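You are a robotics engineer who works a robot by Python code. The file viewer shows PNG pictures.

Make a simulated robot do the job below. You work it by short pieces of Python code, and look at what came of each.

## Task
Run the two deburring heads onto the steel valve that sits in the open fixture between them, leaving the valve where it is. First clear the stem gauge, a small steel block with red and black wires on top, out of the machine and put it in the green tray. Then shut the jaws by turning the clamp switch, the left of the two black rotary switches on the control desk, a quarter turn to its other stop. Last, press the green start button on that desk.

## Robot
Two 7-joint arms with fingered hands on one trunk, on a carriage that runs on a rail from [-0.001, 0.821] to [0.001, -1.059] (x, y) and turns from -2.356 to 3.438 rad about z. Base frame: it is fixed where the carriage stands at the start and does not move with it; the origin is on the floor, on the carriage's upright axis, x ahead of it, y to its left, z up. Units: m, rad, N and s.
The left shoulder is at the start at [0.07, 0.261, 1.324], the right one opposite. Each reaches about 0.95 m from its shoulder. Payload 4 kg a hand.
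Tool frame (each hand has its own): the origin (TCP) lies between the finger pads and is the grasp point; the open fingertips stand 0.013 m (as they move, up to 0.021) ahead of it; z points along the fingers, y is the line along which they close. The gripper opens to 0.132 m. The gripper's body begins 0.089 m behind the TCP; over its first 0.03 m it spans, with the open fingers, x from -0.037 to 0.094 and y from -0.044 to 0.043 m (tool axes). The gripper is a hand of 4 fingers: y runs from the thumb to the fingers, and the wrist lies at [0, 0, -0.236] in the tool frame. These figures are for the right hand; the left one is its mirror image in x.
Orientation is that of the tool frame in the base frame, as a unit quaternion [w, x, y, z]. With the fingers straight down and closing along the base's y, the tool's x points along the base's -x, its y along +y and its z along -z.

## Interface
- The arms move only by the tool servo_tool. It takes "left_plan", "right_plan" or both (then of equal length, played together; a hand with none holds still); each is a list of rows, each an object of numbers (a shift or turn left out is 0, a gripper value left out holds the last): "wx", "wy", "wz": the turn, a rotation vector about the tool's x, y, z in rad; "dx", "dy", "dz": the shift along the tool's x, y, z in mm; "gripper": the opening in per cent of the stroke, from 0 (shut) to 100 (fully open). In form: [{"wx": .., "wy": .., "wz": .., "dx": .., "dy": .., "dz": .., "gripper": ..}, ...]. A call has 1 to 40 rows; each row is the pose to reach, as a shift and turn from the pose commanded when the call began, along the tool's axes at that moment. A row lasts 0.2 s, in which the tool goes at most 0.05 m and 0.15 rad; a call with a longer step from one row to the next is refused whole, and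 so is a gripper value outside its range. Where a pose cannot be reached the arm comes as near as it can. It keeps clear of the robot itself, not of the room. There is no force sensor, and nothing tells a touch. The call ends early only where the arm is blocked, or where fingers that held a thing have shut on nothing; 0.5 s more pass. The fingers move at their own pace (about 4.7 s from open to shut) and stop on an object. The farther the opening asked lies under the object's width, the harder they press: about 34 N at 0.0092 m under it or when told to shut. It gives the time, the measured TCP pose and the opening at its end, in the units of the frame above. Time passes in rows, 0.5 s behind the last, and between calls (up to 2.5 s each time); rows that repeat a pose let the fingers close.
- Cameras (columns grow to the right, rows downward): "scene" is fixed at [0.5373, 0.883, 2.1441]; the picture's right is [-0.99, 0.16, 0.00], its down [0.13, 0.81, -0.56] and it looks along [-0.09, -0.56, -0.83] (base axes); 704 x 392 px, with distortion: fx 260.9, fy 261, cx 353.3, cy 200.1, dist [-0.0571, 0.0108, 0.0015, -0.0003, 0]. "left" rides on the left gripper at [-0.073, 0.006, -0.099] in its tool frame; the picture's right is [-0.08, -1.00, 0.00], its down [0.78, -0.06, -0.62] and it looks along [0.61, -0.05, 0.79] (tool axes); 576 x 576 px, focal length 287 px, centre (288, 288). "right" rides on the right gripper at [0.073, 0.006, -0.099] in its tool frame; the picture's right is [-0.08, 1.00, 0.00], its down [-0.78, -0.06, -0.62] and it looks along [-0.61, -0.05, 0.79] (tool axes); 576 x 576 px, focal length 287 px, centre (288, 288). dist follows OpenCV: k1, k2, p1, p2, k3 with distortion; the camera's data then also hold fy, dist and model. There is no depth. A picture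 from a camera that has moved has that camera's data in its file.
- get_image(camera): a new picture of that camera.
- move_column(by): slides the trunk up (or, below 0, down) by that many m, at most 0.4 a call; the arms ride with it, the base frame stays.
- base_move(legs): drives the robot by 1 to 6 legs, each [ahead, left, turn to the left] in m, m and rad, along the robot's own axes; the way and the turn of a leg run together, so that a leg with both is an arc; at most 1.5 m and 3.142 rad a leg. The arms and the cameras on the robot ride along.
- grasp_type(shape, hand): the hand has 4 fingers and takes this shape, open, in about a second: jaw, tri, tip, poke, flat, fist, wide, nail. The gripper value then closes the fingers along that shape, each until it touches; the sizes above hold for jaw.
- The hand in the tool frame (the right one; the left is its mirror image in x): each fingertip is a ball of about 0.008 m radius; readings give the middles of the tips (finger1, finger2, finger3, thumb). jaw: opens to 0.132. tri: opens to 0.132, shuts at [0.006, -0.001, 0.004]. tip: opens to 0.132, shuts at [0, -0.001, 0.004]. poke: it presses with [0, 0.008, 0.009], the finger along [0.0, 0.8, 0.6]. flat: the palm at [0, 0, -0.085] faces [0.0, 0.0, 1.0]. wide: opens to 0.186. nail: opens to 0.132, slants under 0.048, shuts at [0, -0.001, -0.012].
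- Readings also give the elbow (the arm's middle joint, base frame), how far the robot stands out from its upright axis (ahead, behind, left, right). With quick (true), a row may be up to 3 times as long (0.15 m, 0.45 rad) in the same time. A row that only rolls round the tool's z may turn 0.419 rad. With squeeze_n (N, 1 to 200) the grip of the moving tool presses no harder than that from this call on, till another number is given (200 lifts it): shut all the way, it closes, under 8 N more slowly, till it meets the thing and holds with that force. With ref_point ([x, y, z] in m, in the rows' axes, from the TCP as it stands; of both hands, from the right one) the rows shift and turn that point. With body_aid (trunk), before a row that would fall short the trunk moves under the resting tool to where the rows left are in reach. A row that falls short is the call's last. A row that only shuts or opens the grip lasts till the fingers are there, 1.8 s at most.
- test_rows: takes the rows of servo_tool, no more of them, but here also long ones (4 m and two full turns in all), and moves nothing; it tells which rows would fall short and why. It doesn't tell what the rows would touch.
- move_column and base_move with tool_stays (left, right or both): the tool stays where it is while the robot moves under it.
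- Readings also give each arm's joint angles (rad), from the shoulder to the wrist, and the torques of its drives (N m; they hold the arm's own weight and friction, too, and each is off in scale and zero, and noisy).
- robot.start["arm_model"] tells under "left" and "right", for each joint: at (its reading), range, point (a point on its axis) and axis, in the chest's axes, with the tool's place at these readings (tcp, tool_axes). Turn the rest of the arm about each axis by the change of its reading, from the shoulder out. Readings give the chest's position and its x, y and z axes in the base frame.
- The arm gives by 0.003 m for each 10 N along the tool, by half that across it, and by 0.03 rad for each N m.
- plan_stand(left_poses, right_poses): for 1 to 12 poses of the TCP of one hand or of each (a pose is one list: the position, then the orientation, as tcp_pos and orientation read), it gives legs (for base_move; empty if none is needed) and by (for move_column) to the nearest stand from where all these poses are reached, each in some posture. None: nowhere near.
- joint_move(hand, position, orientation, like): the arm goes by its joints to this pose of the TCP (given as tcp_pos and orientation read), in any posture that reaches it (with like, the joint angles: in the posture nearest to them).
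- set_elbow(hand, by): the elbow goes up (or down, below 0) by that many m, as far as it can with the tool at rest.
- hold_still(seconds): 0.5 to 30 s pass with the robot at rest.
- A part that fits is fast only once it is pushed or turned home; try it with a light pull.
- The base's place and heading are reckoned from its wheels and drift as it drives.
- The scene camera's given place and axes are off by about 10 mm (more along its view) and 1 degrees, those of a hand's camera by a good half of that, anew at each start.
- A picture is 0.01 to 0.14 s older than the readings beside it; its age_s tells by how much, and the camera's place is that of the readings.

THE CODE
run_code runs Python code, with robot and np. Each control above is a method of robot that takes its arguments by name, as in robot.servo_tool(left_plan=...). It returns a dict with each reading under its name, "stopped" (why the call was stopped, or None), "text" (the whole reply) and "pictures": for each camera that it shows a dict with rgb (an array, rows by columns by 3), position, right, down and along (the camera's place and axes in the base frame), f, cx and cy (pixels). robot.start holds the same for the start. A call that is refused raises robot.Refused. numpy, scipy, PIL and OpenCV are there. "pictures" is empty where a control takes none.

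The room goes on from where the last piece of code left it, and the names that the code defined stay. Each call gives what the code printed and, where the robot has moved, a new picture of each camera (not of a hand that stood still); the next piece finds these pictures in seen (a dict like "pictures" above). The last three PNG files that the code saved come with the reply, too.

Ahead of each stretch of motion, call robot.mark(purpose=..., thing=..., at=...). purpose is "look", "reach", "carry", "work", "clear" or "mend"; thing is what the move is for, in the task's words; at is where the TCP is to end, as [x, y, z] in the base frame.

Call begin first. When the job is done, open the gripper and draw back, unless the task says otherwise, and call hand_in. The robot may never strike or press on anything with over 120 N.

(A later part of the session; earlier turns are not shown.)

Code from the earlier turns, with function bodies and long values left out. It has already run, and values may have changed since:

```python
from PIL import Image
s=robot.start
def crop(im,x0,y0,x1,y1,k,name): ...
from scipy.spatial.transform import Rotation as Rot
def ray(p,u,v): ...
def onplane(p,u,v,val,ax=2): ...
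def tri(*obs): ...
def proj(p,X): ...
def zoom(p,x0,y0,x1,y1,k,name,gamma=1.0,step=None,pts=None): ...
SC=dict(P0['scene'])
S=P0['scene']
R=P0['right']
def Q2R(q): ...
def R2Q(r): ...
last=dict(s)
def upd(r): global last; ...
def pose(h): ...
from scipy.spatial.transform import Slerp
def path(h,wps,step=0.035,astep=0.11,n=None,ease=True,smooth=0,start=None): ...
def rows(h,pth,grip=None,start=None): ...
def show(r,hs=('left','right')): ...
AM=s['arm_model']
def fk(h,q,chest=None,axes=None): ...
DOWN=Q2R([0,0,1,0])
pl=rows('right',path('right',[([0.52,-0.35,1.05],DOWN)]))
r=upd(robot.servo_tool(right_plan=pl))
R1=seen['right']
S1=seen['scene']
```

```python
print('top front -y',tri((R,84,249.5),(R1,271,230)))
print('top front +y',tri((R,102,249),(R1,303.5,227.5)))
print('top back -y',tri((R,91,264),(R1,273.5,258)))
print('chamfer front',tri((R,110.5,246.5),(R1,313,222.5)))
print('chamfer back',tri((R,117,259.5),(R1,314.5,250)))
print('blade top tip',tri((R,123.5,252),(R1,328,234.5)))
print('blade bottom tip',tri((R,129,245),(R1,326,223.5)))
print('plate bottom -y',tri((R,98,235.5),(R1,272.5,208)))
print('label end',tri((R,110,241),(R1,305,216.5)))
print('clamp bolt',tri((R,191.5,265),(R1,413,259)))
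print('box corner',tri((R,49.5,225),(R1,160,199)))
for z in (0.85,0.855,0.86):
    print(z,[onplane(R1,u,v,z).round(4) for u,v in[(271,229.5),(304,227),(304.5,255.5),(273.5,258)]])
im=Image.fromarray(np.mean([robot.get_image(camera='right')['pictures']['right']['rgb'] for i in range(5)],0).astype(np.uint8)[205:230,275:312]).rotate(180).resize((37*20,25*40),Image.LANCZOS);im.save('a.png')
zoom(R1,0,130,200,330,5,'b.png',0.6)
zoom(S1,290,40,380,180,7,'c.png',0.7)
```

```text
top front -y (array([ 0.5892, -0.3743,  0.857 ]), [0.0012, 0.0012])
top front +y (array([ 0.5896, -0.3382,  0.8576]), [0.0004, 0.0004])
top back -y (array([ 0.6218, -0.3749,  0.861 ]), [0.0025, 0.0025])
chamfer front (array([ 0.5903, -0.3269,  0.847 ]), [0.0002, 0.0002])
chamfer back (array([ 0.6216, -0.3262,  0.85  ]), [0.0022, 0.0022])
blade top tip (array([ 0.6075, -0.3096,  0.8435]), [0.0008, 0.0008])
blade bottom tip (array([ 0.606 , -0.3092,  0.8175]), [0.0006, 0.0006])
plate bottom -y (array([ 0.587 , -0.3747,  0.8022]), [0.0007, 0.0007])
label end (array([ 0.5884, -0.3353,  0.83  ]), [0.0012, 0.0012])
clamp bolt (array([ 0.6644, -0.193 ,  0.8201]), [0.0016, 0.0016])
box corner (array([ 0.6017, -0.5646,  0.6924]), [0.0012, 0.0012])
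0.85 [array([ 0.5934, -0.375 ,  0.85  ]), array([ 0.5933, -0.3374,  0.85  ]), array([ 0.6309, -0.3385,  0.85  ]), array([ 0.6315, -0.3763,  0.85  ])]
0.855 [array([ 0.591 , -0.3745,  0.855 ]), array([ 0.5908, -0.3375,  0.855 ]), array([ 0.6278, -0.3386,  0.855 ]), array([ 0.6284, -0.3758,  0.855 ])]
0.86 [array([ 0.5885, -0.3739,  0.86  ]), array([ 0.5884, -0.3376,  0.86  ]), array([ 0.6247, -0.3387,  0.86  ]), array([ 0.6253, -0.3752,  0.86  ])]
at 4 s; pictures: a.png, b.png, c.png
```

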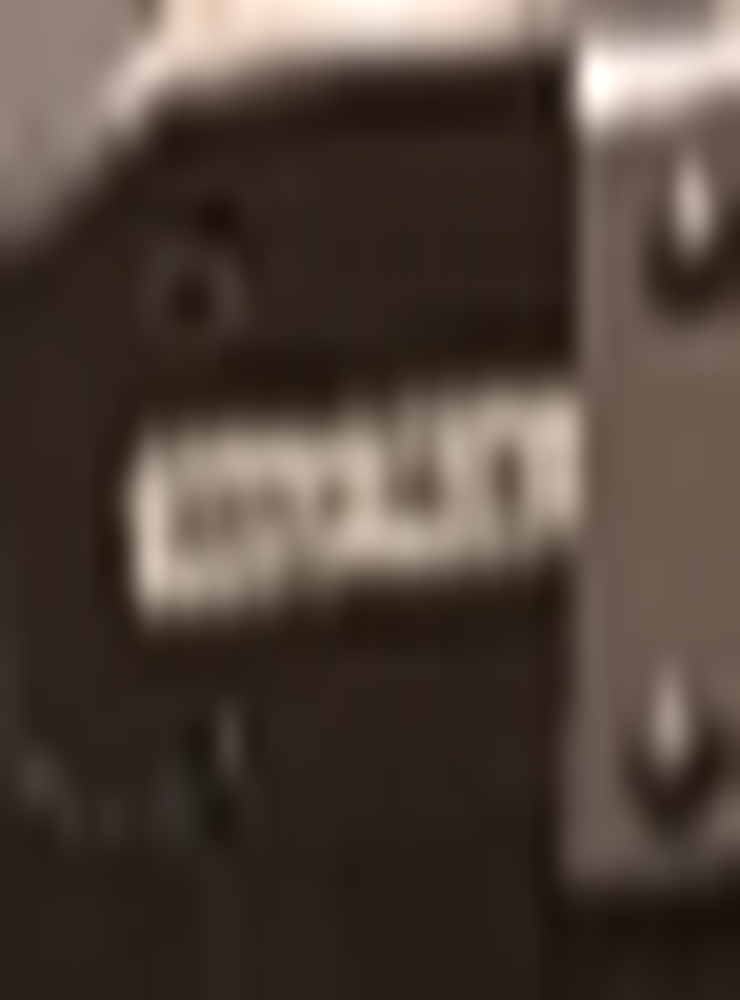

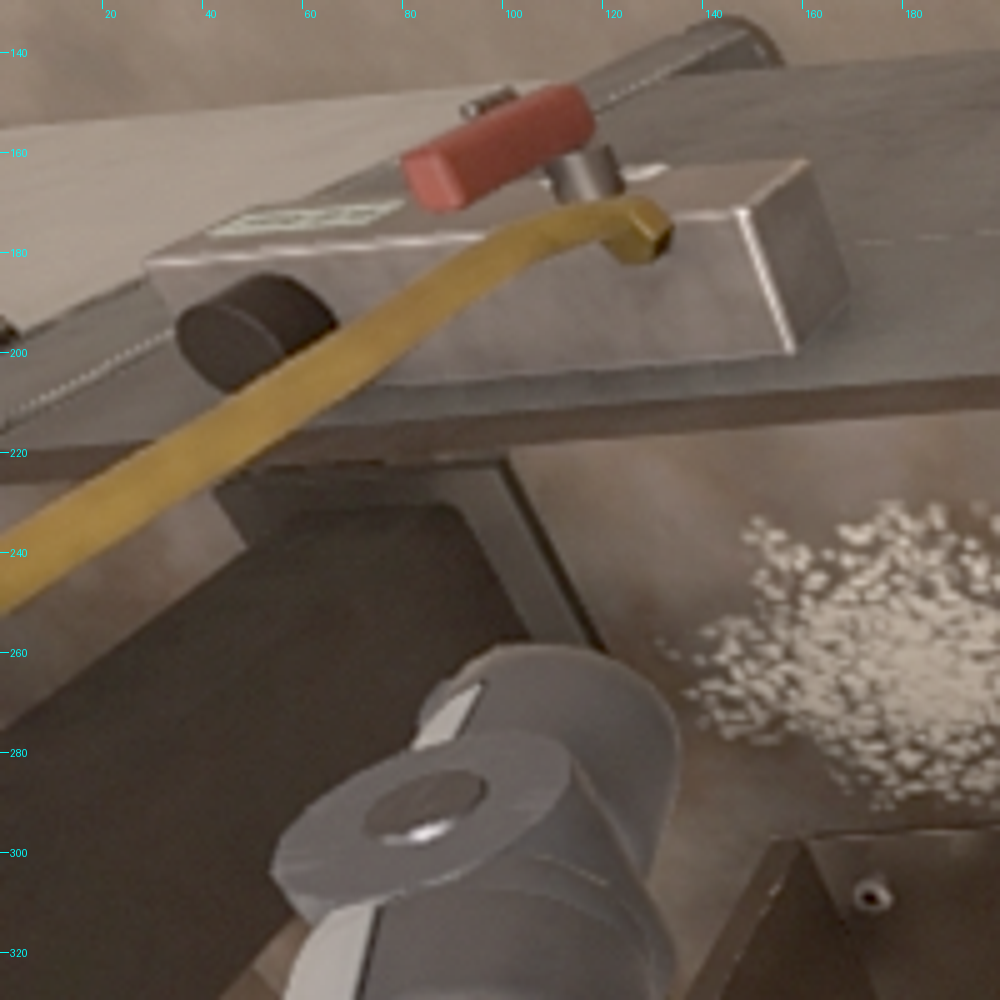

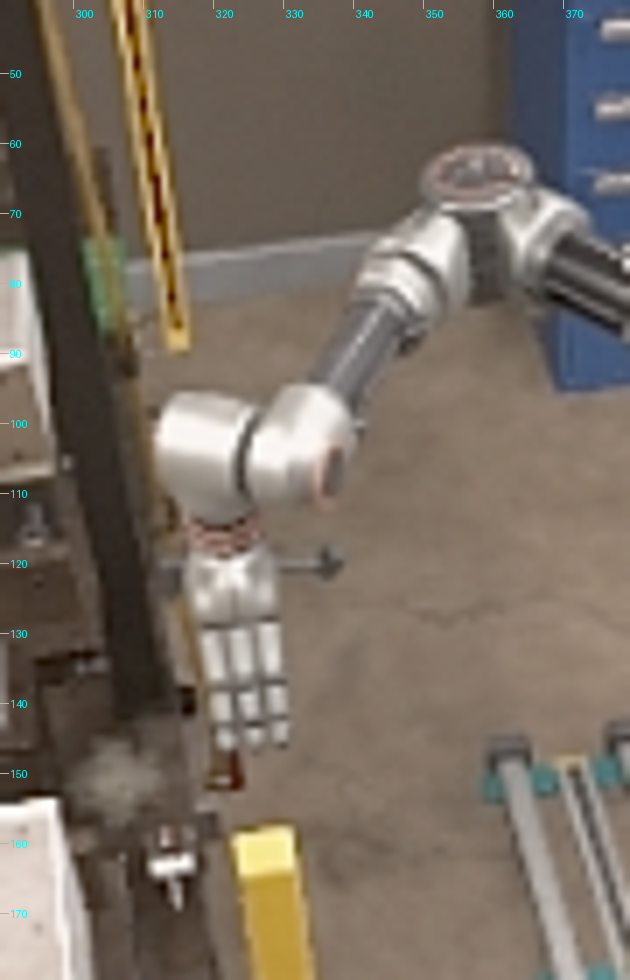

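```python
def RA(y,z):
    z=np.array(z,float);z/=np.linalg.norm(z);y=np.array(y,float);y-=z*(y@z);y/=np.linalg.norm(y)
    return Rot.from_matrix(np.c_[np.cross(y,z),y,z])
RG=RA([1,0,0],[0,0,-1])
pth=path('right',[([0.606,-0.351,0.915],RG)],astep=0.13)
pl=rows('right',pth,grip=np.linspace(97,58,len(pth)))
t=robot.test_rows(right_plan=pl+rows('right',[(np.array([0.608,-0.351,0.835]),RG)]));print(len(pl),t['text'])
if 'every row is in reach' in t:
    robot.mark(purpose='reach',thing='stem gauge',at=[0.608,-0.351,0.835])
    r=upd(robot.servo_tool(right_plan=pl));show(r,['right'])
```

```text
15 every row is in reach
right fingertips at the last pose, as now bent (base frame): [[0.684, -0.328, 0.83], [0.684, -0.351, 0.83], [0.684, -0.374, 0.83], [0.535, -0.351, 0.831]]
stopped None t 7.2 base [0.0044, -0.0002, -0.001] chest [-0.0007, 0.0005, 1.3238] out [0.679, 0.218, 1.031, 1.269]
right tcp_pos=[0.6073, -0.35, 0.9135] orientation=[0.0, 0.706, 0.708, 0.001] width=0.0747 elbow=[0.3276, -0.5227, 1.2503] joint angles=[1.302, 0.86, -1.674, 1.663, 1.36, -1.285, 0.84] joint torques=[14.28, 3.71, 6.67, 1.16, -1.28, 0.19, -0.13]
at 7 s; pictures: scene, right
```

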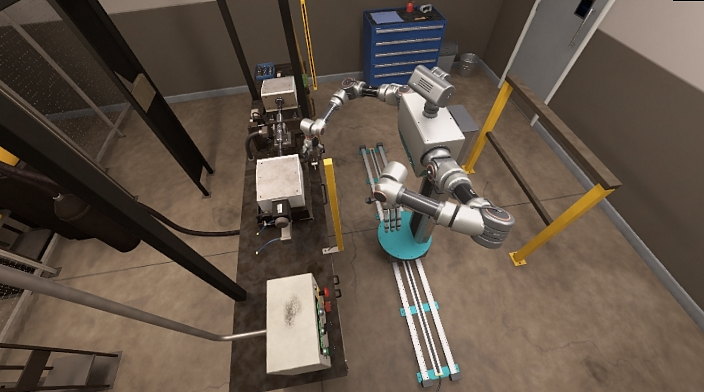

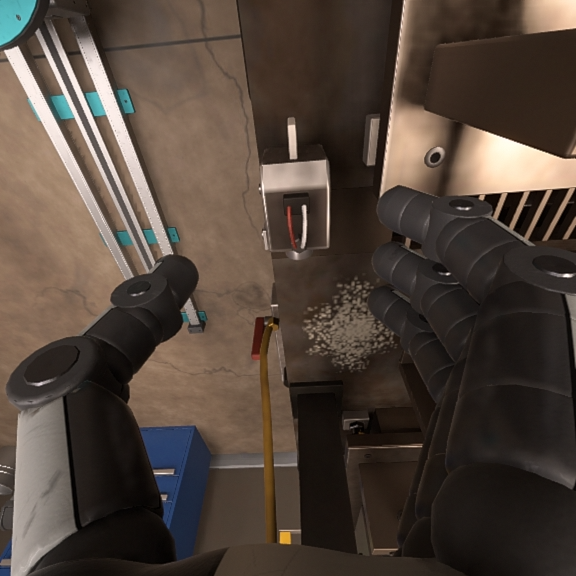

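```python
R2=seen['right'];S2=seen['scene']
zoom(R2,245,110,345,270,7,'a.png',1.0)
sc=[robot.get_image(camera='scene')['pictures']['scene'] for i in range(12)]
SC2=dict(S2);SC2['rgb']=np.mean([q['rgb'] for q in sc],0).astype(np.uint8)
zoom(SC2,240,100,290,150,20,'b.png',0.7)
zoom(SC,300,148,328,176,30,'c.png',0.8)
```

```text
at 7 s; pictures: a.png, b.png, c.png
```

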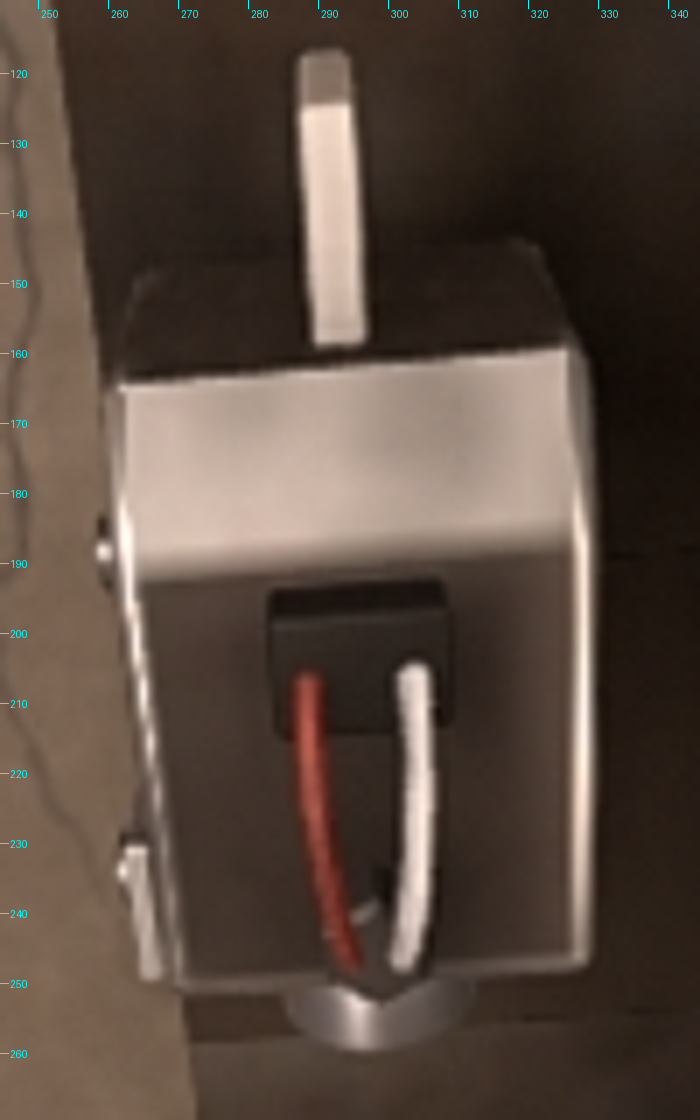

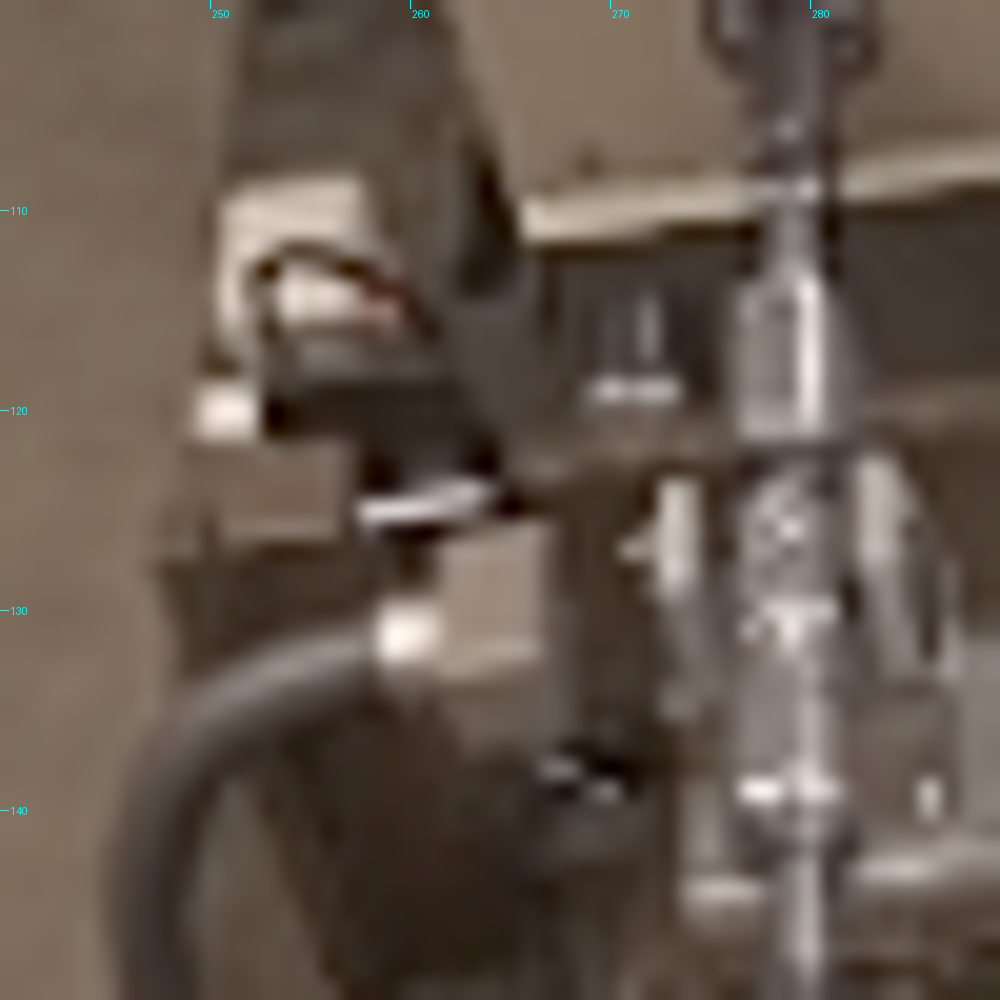

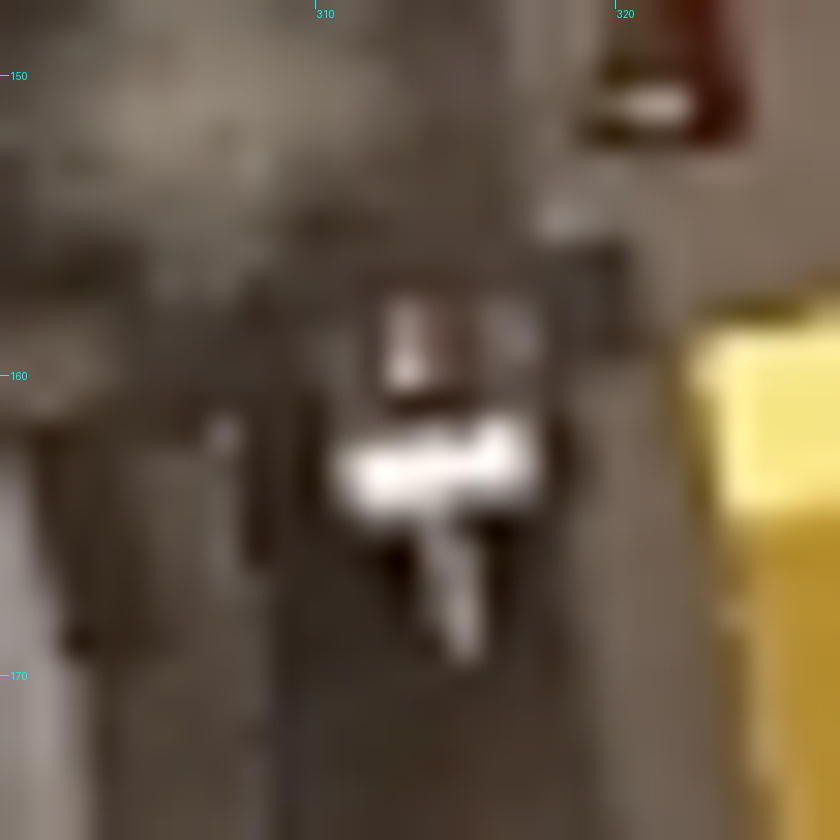

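```python
print('top front -y',tri((R,84,249.5),(R1,271,230),(R2,269,250.5)))
print('top back -y',tri((R1,273.5,258),(R2,328.5,247)))
print('top front +y',tri((R,102,249),(R1,303.5,227.5),(R2,262,191)))
print('top back +y',tri((R1,304.5,255.5),(R2,328.5,187)))
print('chamfer front',tri((R,110.5,246.5),(R1,313,222.5),(R2,260.5,164.5)))
print('chamfer back',tri((R1,314.5,250),(R2,327,159)))
print([onplane(R2,u,v,.857).round(4) for u,v in[(269,250.5),(328.5,247),(262,191),(328.5,187)]])
p,rr=pose('right')
tips=[p+rr.apply(t) for t in last['right_fingertips']];print(np.round(tips,4))
zoom(R2,0,0,576,576,2,'a.png',0.7,step=50,pts=[proj(R2,t) for t in tips])
print('hose',tri((R1,128,176),(R2,272,322)))
for v,u in[(360,265),(450,268),(540,271)]:
    o,d=ray(R2,u,v);print([ (onplane(R2,u,v,y,1).round(3),proj(S,onplane(R2,u,v,y,1)).round(1),proj(R1,onplane(R2,u,v,y,1)).round(1)) for y in(-0.6,-0.63)])
print('yellow far foot',tri((R2,285,533),(S,315,89)))
print(proj(R,[0.93,-0.59,1.1]),proj(R1,[0.93,-0.59,1.1]))
```

```text
top front -y (array([ 0.5922, -0.375 ,  0.8515]), [0.0036, 0.001, 0.0032])
top back -y (array([ 0.6332, -0.3761,  0.8458]), [0.001, 0.001])
top front +y (array([ 0.5924, -0.3371,  0.853 ]), [0.004, 0.001, 0.0048])
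top back +y (array([ 0.6331, -0.3372,  0.8446]), [0.0016, 0.0016])
chamfer front (array([ 0.5925, -0.3254,  0.8436]), [0.0035, 0.0015, 0.0047])
chamfer back (array([ 0.633 , -0.3243,  0.8338]), [0.0012, 0.0012])
[array([ 0.5942, -0.3683,  0.857 ]), array([ 0.6312, -0.3685,  0.857 ]), array([ 0.5947, -0.331 ,  0.857 ]), array([ 0.6307, -0.3315,  0.857 ])]
[[ 0.6504 -0.3273  0.9094]
 [ 0.6508 -0.3502  0.908 ]
 [ 0.6521 -0.3724  0.908 ]
 [ 0.5626 -0.3505  0.9092]]
hose (array([ 0.5646, -0.6046,  0.6828]), [0.0021, 0.0021])
[(array([ 0.557, -0.6  ,  0.759]), array([318.8, 144.1]), array([105. , 186.2])), (array([ 0.552, -0.63 ,  0.736]), array([319.4, 143.5]), array([ 91. , 178.6]))]
[(array([ 0.568, -0.6  ,  0.878]), array([315.6, 132.1]), array([ 52.7, 234.6])), (array([ 0.563, -0.63 ,  0.865]), array([316. , 130.6]), array([ 31.3, 227.6]))]
[(array([ 0.574, -0.6  ,  0.951]), array([313.4, 124.1]), array([  1.8, 281.7])), (array([ 0.571, -0.63 ,  0.946]), array([313.7, 121.9]), array([-28.7, 276.7]))]
yellow far foot (array([ 0.5316, -1.245 ,  0.8154]), [0.0023, 0.0023])
[  1.91209941 462.49639474] [116.39099629 590.34441735]
at 7 s; pictures: a.png
```

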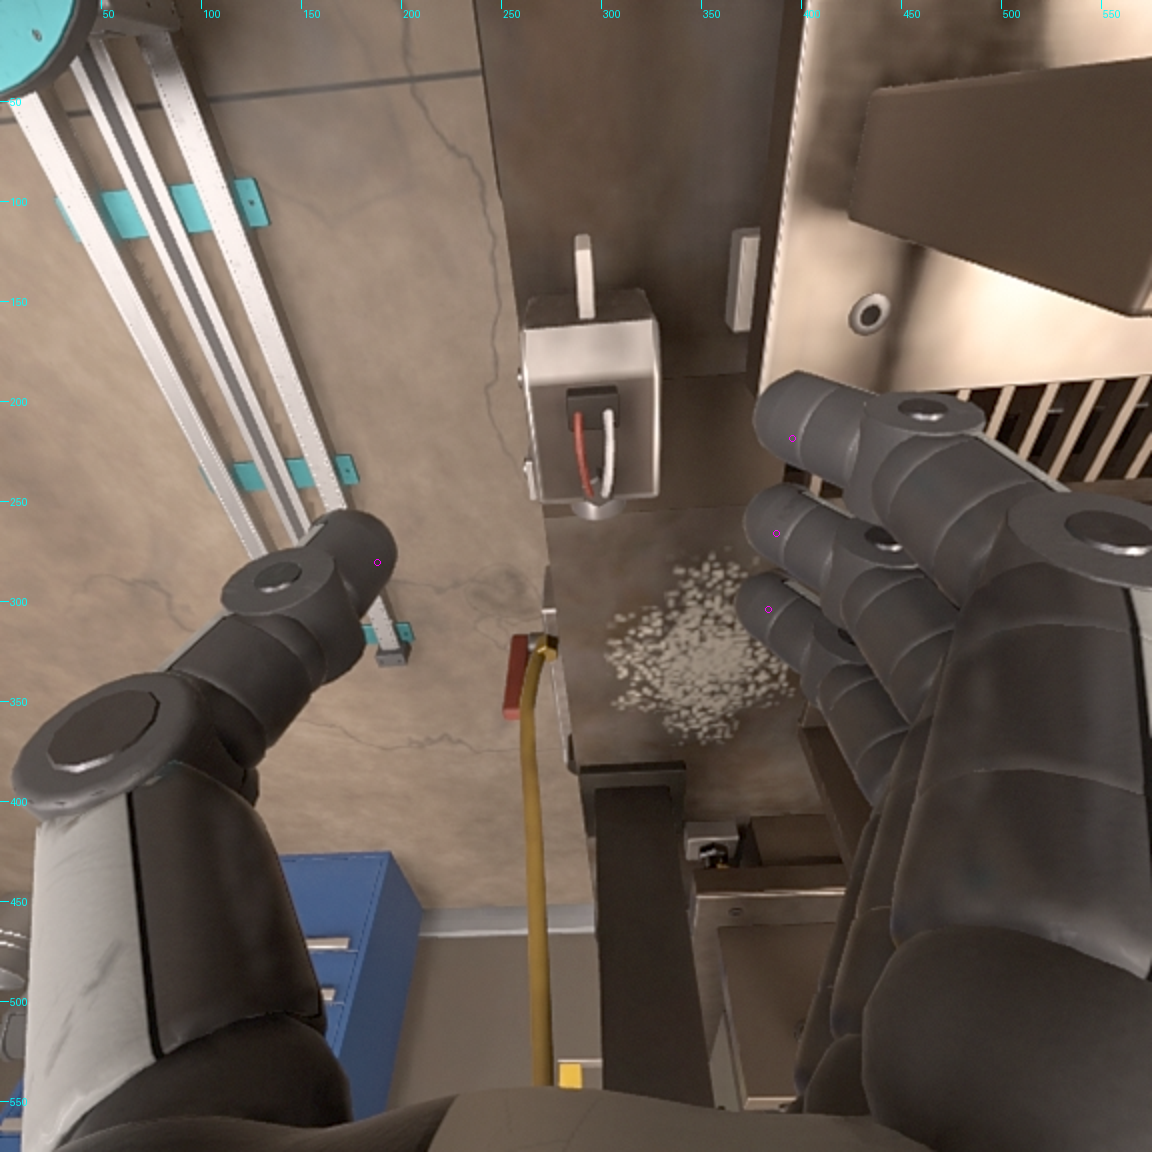

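```python
from scipy.optimize import least_squares
def corr(p,x):
    M=np.c_[p['right'],p['down'],p['along']];q=dict(p)
    q['position']=p['position']+M@x[:3];M2=M@Rot.from_rotvec(x[3:6]).as_matrix()
    q['right'],q['down'],q['along']=M2.T;return q
def tri0(obs):
    A=np.zeros((3,3));b=np.zeros(3)
    for p,u,v in obs:
        o,d=ray(p,u,v);M=np.eye(3)-np.outer(d,d);A+=M;b+=M@o
    return np.linalg.solve(A,b)
def BA(feats,known=(),sig=0.8):
    X0=np.array([tri0(f) for f in feats]).ravel()
    def res(x):
        e=list(x[:3]/0.005)+list(x[3:6]/0.01)
        for i,f in enumerate(feats):
            for p,u,v in f: e+=list((proj(corr(p,x),x[6+3*i:9+3*i])-[u,v])/sig)
        for p,u,v,X,sg in known: e+=list((proj(corr(p,x),X)-[u,v])/sg)
        return np.array(e)
    o=least_squares(res,np.r_[np.zeros(6),X0],x_scale=0.001);return o.x[:6],o.x[6:].reshape(-1,3),o.fun
feats=[[(R,84,249.5),(R1,271,230),(R2,269,250.5)],[(R1,273.5,258),(R2,328.5,247)],[(R,102,249),(R1,303.5,227.5),(R2,262,191)],[(R1,304.5,255.5),(R2,328.5,187)],
[(R,110.5,246.5),(R1,313,222.5),(R2,260.5,164.5)],[(R,117,259.5),(R1,314.5,250),(R2,327,159)],[(R,123.5,252.5),(R1,328,234.5),(R2,291,124.5)],[(R,24,211),(R1,128,176),(R2,272,322)],[(R1,316,290),(R2,434.5,156.5)],[(R,191.5,265),(R1,413,259)]]
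known=[(R2,397,205,tips[0],4),(R2,388,259,tips[1],4),(R2,383,300,tips[2],4),(R2,179,273,tips[3],4)]
xr,X,f=BA(feats,known);print(xr.round(4));print(X.round(4));print(f.round(1))
```

```text
[ 0.0018  0.0021  0.0042 -0.0062  0.0018 -0.0005]
[[ 0.5962 -0.3725  0.8572]
 [ 0.6328 -0.3734  0.8566]
 [ 0.5965 -0.3361  0.8564]
 [ 0.6322 -0.3364  0.8566]
 [ 0.5965 -0.325   0.8465]
 [ 0.6321 -0.3249  0.8463]
 [ 0.6142 -0.3077  0.8435]
 [ 0.5684 -0.594   0.6987]
 [ 0.6838 -0.3242  0.8592]
 [ 0.6721 -0.1908  0.8196]]
[ 0.4  0.4  0.8 -0.6  0.2 -0.  -0.6  0.5 -0.2 -0.1 -0.  -0.4  0.2 -0.3
  0.1  0.1 -0.1 -0.5  0.3  0.1  0.1  0.1  0.3 -0.3  0.1  0.1 -0.8 -1.1
  0.2  0.5  0.2 -0.1  1.3  1.6 -0.7  0.1 -0.5 -0.  -0.5 -0.6  0.1  0.1
  0.1 -0.1  0.2  0.2  0.3 -0.8  0.5  0.6  0.  -0.   0.   0.   0.   0.6
 -0.  -0.4 -0.5  0.8 -0.5 -0.1 -0.2 -0.3  0.2  0.2]
at 7 s; pictures: none, as the robot has not moved
```

```python
c0,c1,c2=corr(R,xr),corr(R1,xr),corr(R2,xr)
print('plate corner',tri((c1,298.5,274),(c2,381,198)))
for z in(0.85,0.858): print([onplane(c2,u,v,z).round(4) for u,v in[(382,190),(404,0),(480,194)]],[onplane(c1,u,v,z).round(4) for u,v in[(298.5,274),(440,265)]])
print('bellows',[onplane(c1,u,v,z).round(4) for u,v in[(256,278),(292,276)] for z in (.83,.85)])
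print('end plate',tri((c1,340,333),(c2,568,157)))
p,rr=pose('right')
def totool(X): return rr.inv().apply(X-p).round(4)
for n,u,v,xx in[('f1 dip',461,206,.034),('f1 pip',555,264,.035),('f1 dip rim',491,210,.033),('th dip',139,288,.011),('th pip',47,366,.012),('th rim',112,296,.01)]:
    print(n,totool(onplane(c2,u,v,p[1]+xx,1)))
zoom(R1,235,240,375,380,7,'a.png',0.6)
zoom(R2,340,90,576,300,4,'b.png',0.6)
```

```text
plate corner (array([ 0.6617, -0.3455,  0.8531]), [0.0005, 0.0005])
[array([ 0.6629, -0.3426,  0.85  ]), array([ 0.6617, -0.2665,  0.85  ]), array([ 0.7187, -0.3489,  0.85  ])] [array([ 0.6635, -0.3453,  0.85  ]), array([ 0.6635, -0.1697,  0.85  ])]
[array([ 0.6605, -0.3396,  0.858 ]), array([ 0.6593, -0.2673,  0.858 ]), array([ 0.7134, -0.3456,  0.858 ])] [array([ 0.6578, -0.3452,  0.858 ]), array([ 0.6577, -0.1744,  0.858 ])]
bellows [array([ 0.68  , -0.4038,  0.83  ]), array([ 0.6655, -0.3999,  0.85  ]), array([ 0.6805, -0.3544,  0.83  ]), array([ 0.666 , -0.3537,  0.85  ])]
end plate (array([ 0.6798, -0.3048,  0.9378]), [0.0005, 0.0005])
f1 dip [ 0.0339  0.0515 -0.0221]
f1 pip [ 0.0349  0.0544 -0.0521]
f1 dip rim [ 0.0329  0.0589 -0.0237]
th dip [ 0.0112 -0.0482 -0.0198]
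th pip [ 0.0122 -0.0584 -0.0519]
th rim [ 0.0102 -0.057  -0.0221]
at 7 s; pictures: a.png, b.png
```

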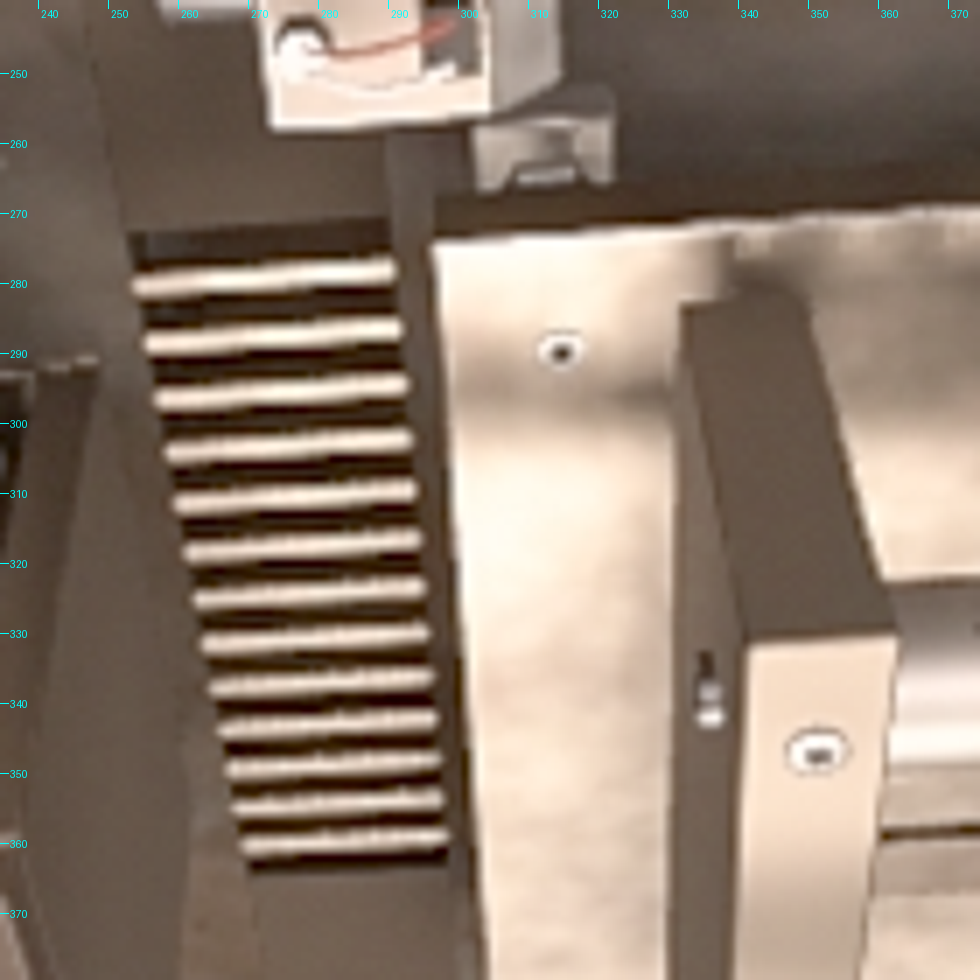

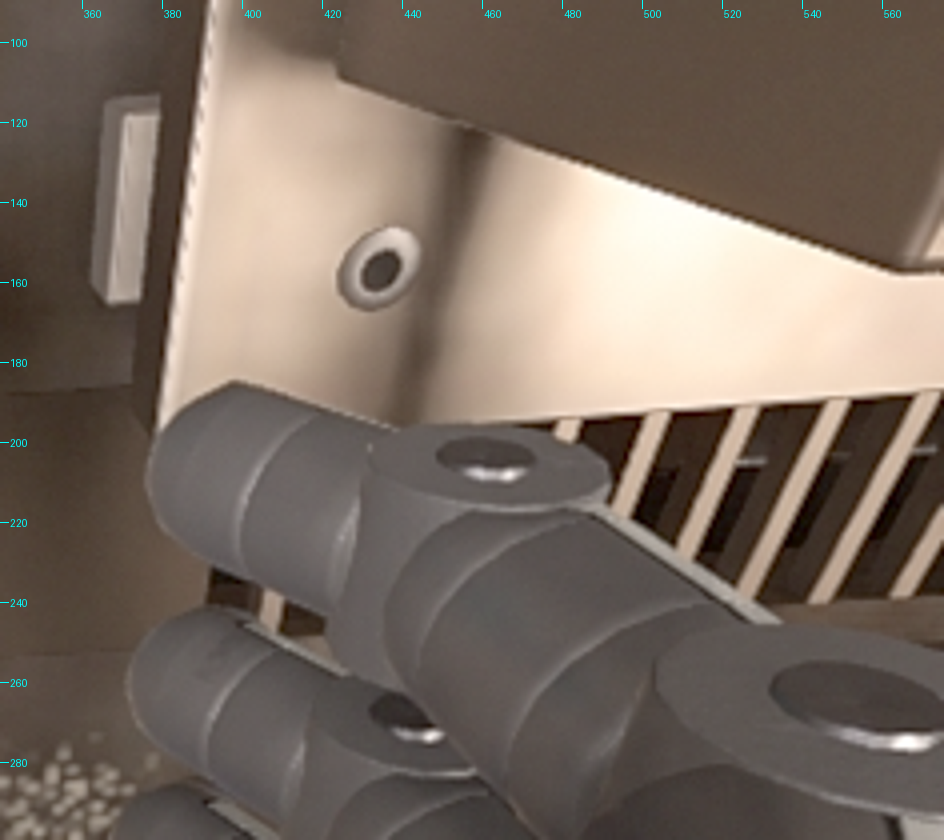

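```python
pth=path('right',[([0.6135,-0.3495,0.874],RG)],n=5)
r=upd(robot.servo_tool(right_plan=rows('right',pth,grip=np.linspace(52,36,5))));show(r,['right']);print(r['right_fingertips'])
R3=robot.get_image(camera='right')['pictures']['right'];c3=corr(R3,xr)
p,rr=pose('right');tips=[p+rr.apply(t) for t in last['right_fingertips']];print(np.round(tips,4))
zoom(R3,180,120,420,360,4,'a.png',0.7,pts=[proj(c3,t) for t in list(X[:7])+tips+[[0.6617,-0.3455,0.8531]]])
```

```text
stopped None t 8.7 base [0.0044, -0.0002, -0.001] chest [-0.0008, 0.0005, 1.3242] out [0.68, 0.218, 1.031, 1.269]
right tcp_pos=[0.6141, -0.3507, 0.8747] orientation=[0.0, 0.709, 0.706, 0.001] width=0.0456 elbow=[0.3307, -0.5113, 1.2329] joint angles=[1.258, 0.812, -1.709, 1.573, 1.34, -1.211, 0.822] joint torques=[14.45, 4.17, 6.41, 1.2, -1.25, 0.17, -0.01]
[[0.023, 0.0299, 0.0051], [0.0, 0.0299, 0.0055], [-0.0236, 0.0298, 0.0049], [0.0006, -0.0301, 0.0037]]
[[ 0.6441 -0.3278  0.8697]
 [ 0.644  -0.3508  0.8692]
 [ 0.6438 -0.3744  0.8698]
 [ 0.584  -0.35    0.871 ]]
at 9 s; pictures: scene, right, a.png
```

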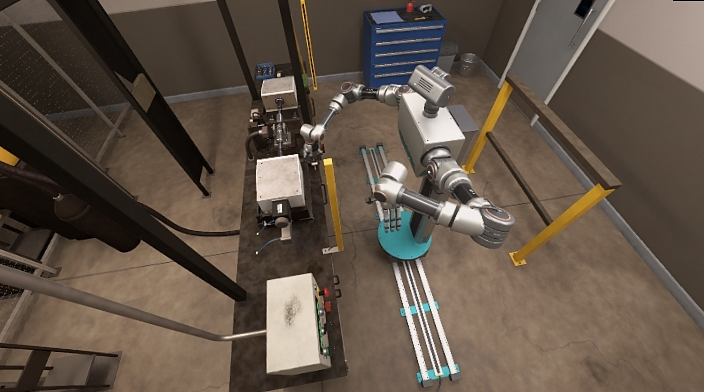

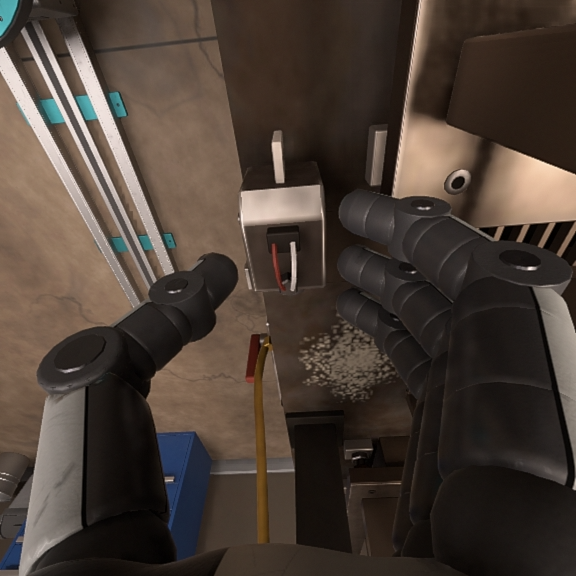

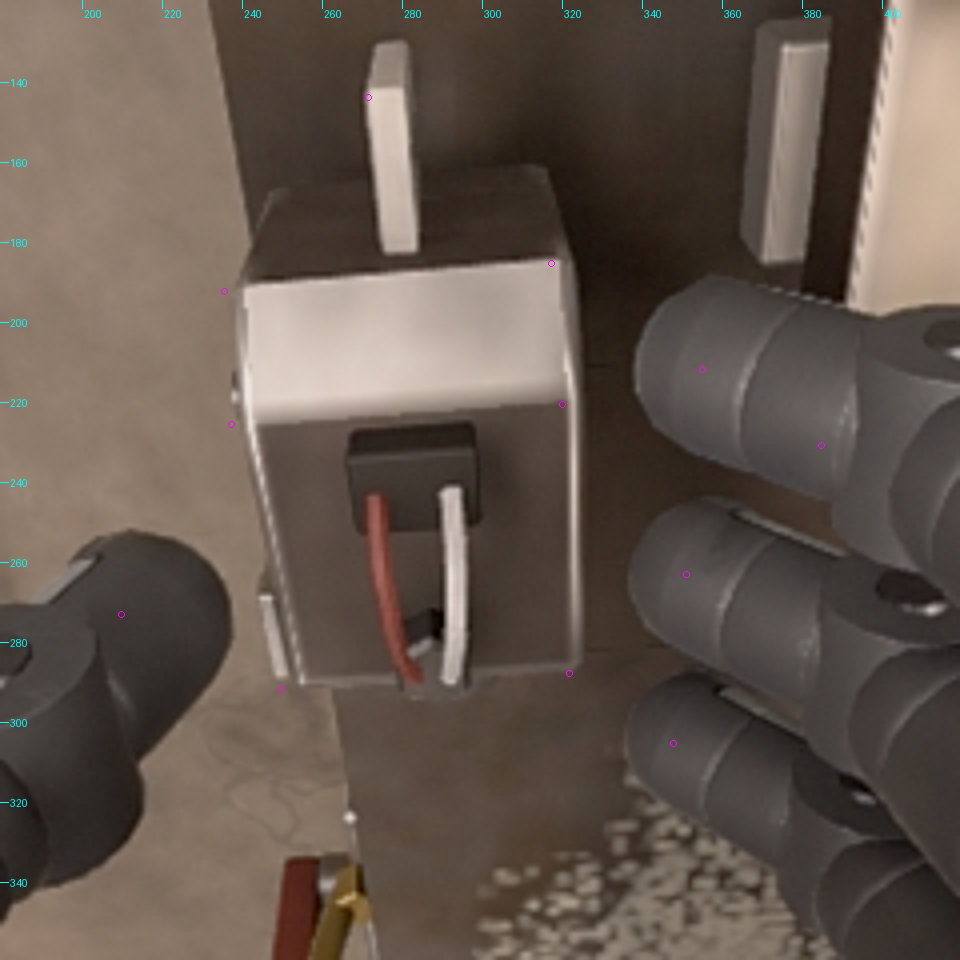

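```python
pl=[dict(dx=1*f,dy=0.5*f,dz=32*f) for f in(.2,.5,.8,1)]+[dict(dx=1,dy=.5,dz=32,gripper=14)]*2
r=upd(robot.servo_tool(right_plan=pl));show(r,['right']);print(r['right_fingertips'])
```

```text
stopped None t 10.8 base [0.0044, -0.0002, -0.001] chest [-0.0011, -0.0008, 1.3243] out [0.675, 0.219, 1.031, 1.269]
right tcp_pos=[0.6135, -0.3492, 0.846] orientation=[0.004, 0.708, 0.706, 0.005] width=0.0338 elbow=[0.3368, -0.5038, 1.2146] joint angles=[1.208, 0.785, -1.712, 1.525, 1.307, -1.159, 0.817] joint torques=[12.47, 3.24, 5.07, 0.71, -1.01, 0.24, -0.09]
[[0.0229, 0.0235, 0.0047], [0.0, 0.0225, 0.0052], [-0.0228, 0.0239, 0.005], [-0.0003, -0.0254, 0.0032]]
at 11 s; pictures: scene, right
```

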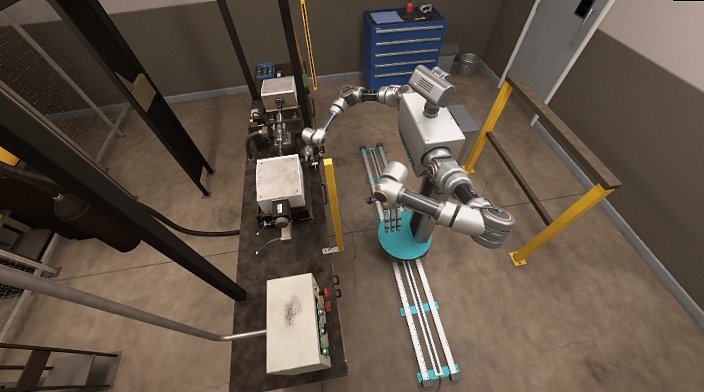

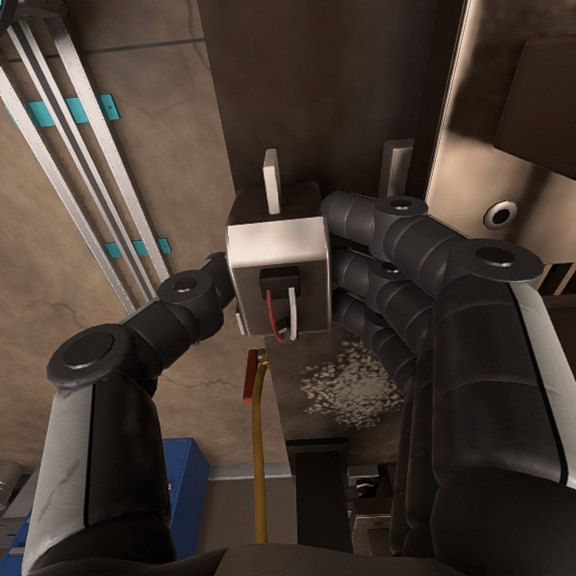

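```python
R4=seen['right'];GZ=last['right_tcp_pos'][2]
robot.mark(purpose='carry',thing='stem gauge',at=[0.40,-0.43,1.15])
pth=path('right',[([0.61,-0.35,0.90],RG),([0.40,-0.43,1.15],DOWN)],step=0.028,astep=0.125,smooth=1.0)
r=upd(robot.servo_tool(right_plan=rows('right',pth)));show(r,['right'])
```

```text
stopped None t 14.7 base [0.0044, -0.0002, -0.001] chest [0.0003, -0.0007, 1.3235] out [0.457, 0.218, 1.031, 1.269]
right tcp_pos=[0.4043, -0.4302, 1.1501] orientation=[-0.006, 0.001, 1.0, 0.0] width=0.0333 elbow=[0.1324, -0.629, 1.3342] joint angles=[1.663, 1.485, -1.438, 2.389, 1.747, -1.726, -0.649] joint torques=[7.41, -1.64, 7.38, -0.76, -1.66, -0.02, -0.07]
at 15 s; pictures: scene, right
```

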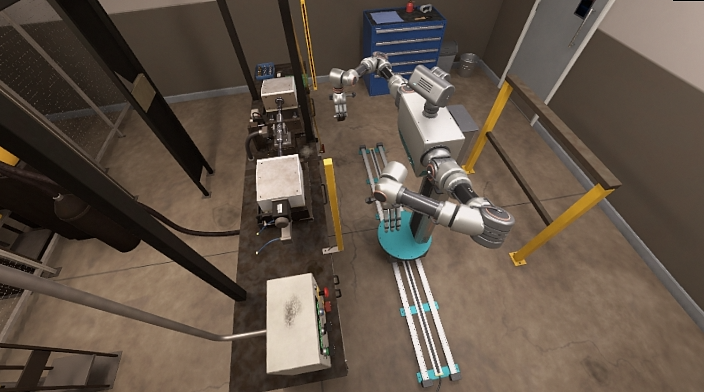

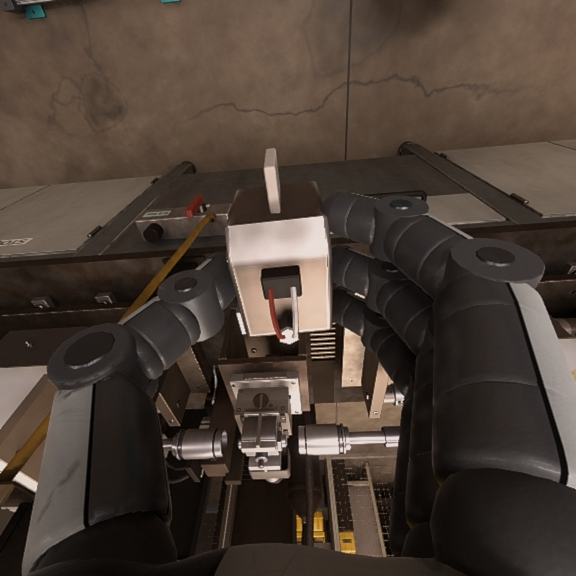

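```python
R5=seen['right'];c5=corr(R5,xr)
def avg(cam,n=5):
    ps=[robot.get_image(camera=cam)['pictures'][cam] for i in range(n)];p=dict(ps[-1]);p['rgb']=np.mean([q['rgb'] for q in ps],0).astype(np.uint8);return p
R5=avg('right')
zoom(R5,160,360,360,560,5,'a.png',0.55)
o,d=ray(S,255,113)
for z in (0.9,1.0,1.1,1.2,1.3): 
    X_=onplane(S,255,113,z);print(X_.round(3),proj(c5,X_).round())
```

```text
[ 1.007 -0.873  0.9  ] [127. 427.]
[ 0.969 -0.732  1.   ] [163. 464.]
[ 0.932 -0.59   1.1  ] [216. 517.]
[ 0.894 -0.449  1.2  ] [300. 600.]
[ 0.856 -0.308  1.3  ] [451. 752.]
at 15 s; pictures: a.png
```

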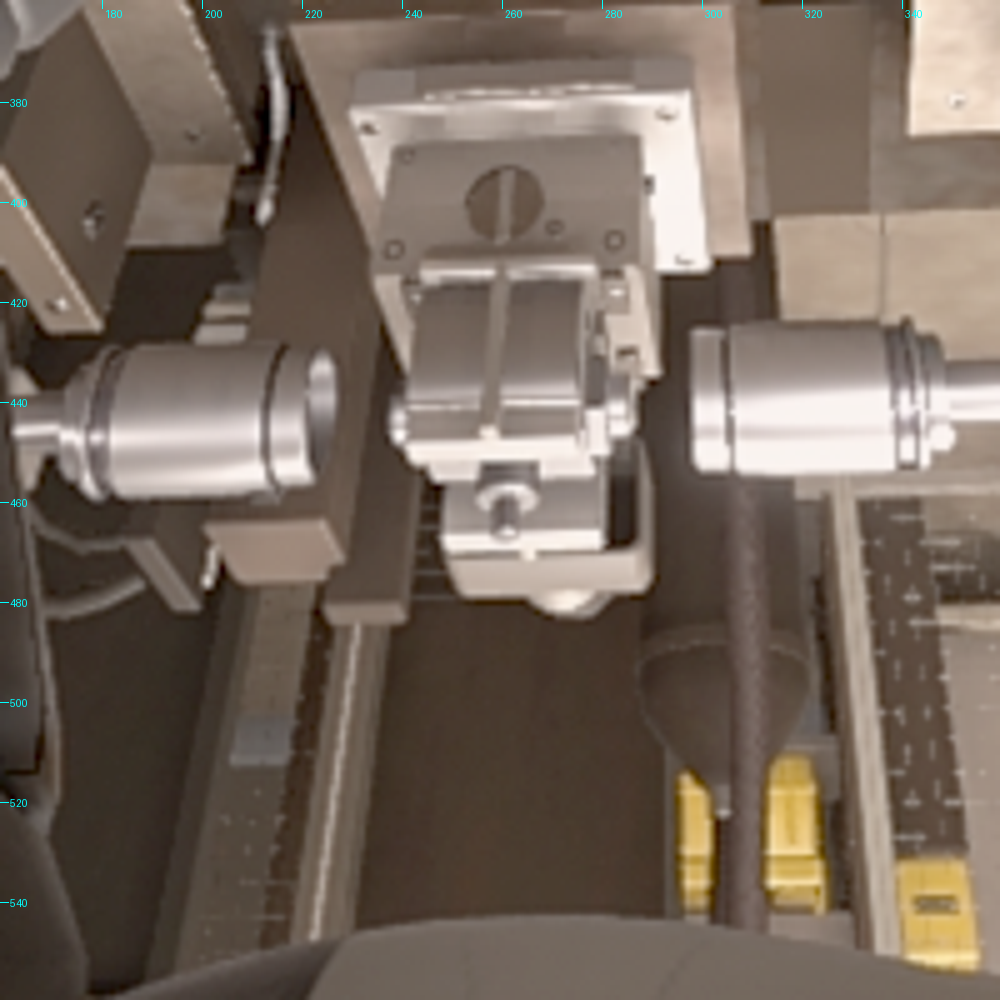

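```python
robot.mark(purpose='carry',thing='stem gauge',at=[0.40,-0.84,1.15])
r=upd(robot.base_move(legs=[[0,-0.41,0]]));show(r)
```

```text
stopped None t 17.4 base [-0.001, -0.4104, 0.005] chest [0.0024, -0.4077, 1.3248] out [0.458, 0.218, 1.441, 0.86]
left tcp_pos=[0.3199, -0.043, 1.2336] orientation=[0.0, -0.002, 1.0, -0.001] width=0.1318 elbow=[0.092, 0.1954, 1.4709] joint angles=[0.07, 1.958, 0.195, 2.255, -1.105, 1.524, -0.873] joint torques=[7.08, 12.62, 9.46, -3.72, 1.12, 0.12, -0.22]
right tcp_pos=[0.4063, -0.8359, 1.1506] orientation=[-0.006, 0.0, 1.0, -0.002] width=0.0333 elbow=[0.1379, -1.0375, 1.3321] joint angles=[1.662, 1.484, -1.44, 2.388, 1.747, -1.726, -0.648] joint torques=[7.97, -1.1, 7.89, -0.36, -1.81, -0.16, -0.04]
at 17 s; pictures: scene, right, left
```

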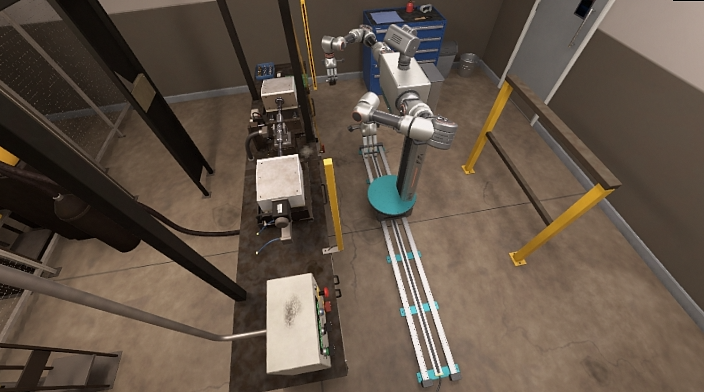

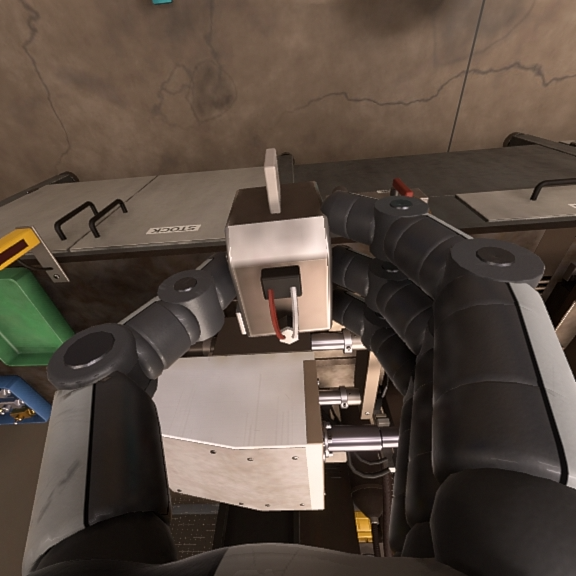

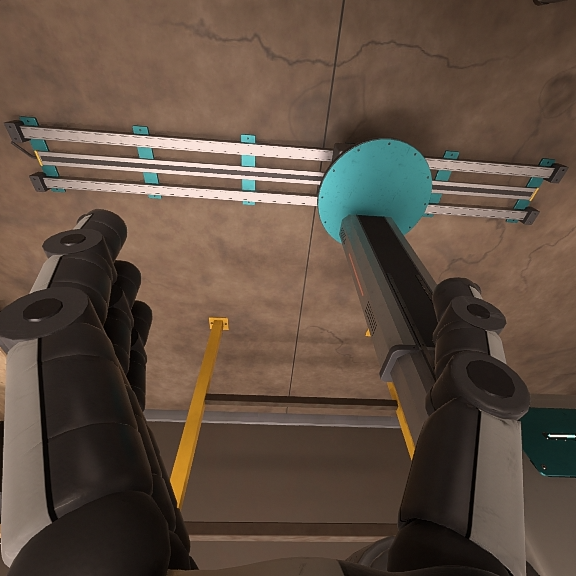

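```python
R6=avg('right');c6=corr(R6,xr)
zoom(R6,315,385,420,500,9,'a.png',0.5)
zoom(R6,0,210,150,440,4,'b.png',0.6)
zoom(R5,0,190,240,400,4,'c.png',0.5)
print('post plate',[onplane(c6,u,v,.805).round(3) for u,v in[(69,282),(55,282),(31,227),(39,241)]])
print('tray',[onplane(c6,u,v,.84).round(3) for u,v in[(25,268),(74,335),(10,366)]])
```

```text
post plate [array([ 0.636, -1.277,  0.805]), array([ 0.634, -1.304,  0.805]), array([ 0.52 , -1.278,  0.805]), array([ 0.547, -1.281,  0.805])]
tray [array([ 0.578, -1.301,  0.84 ]), array([ 0.745, -1.306,  0.84 ]), array([ 0.834, -1.509,  0.84 ])]
at 17 s; pictures: a.png, b.png, c.png
```

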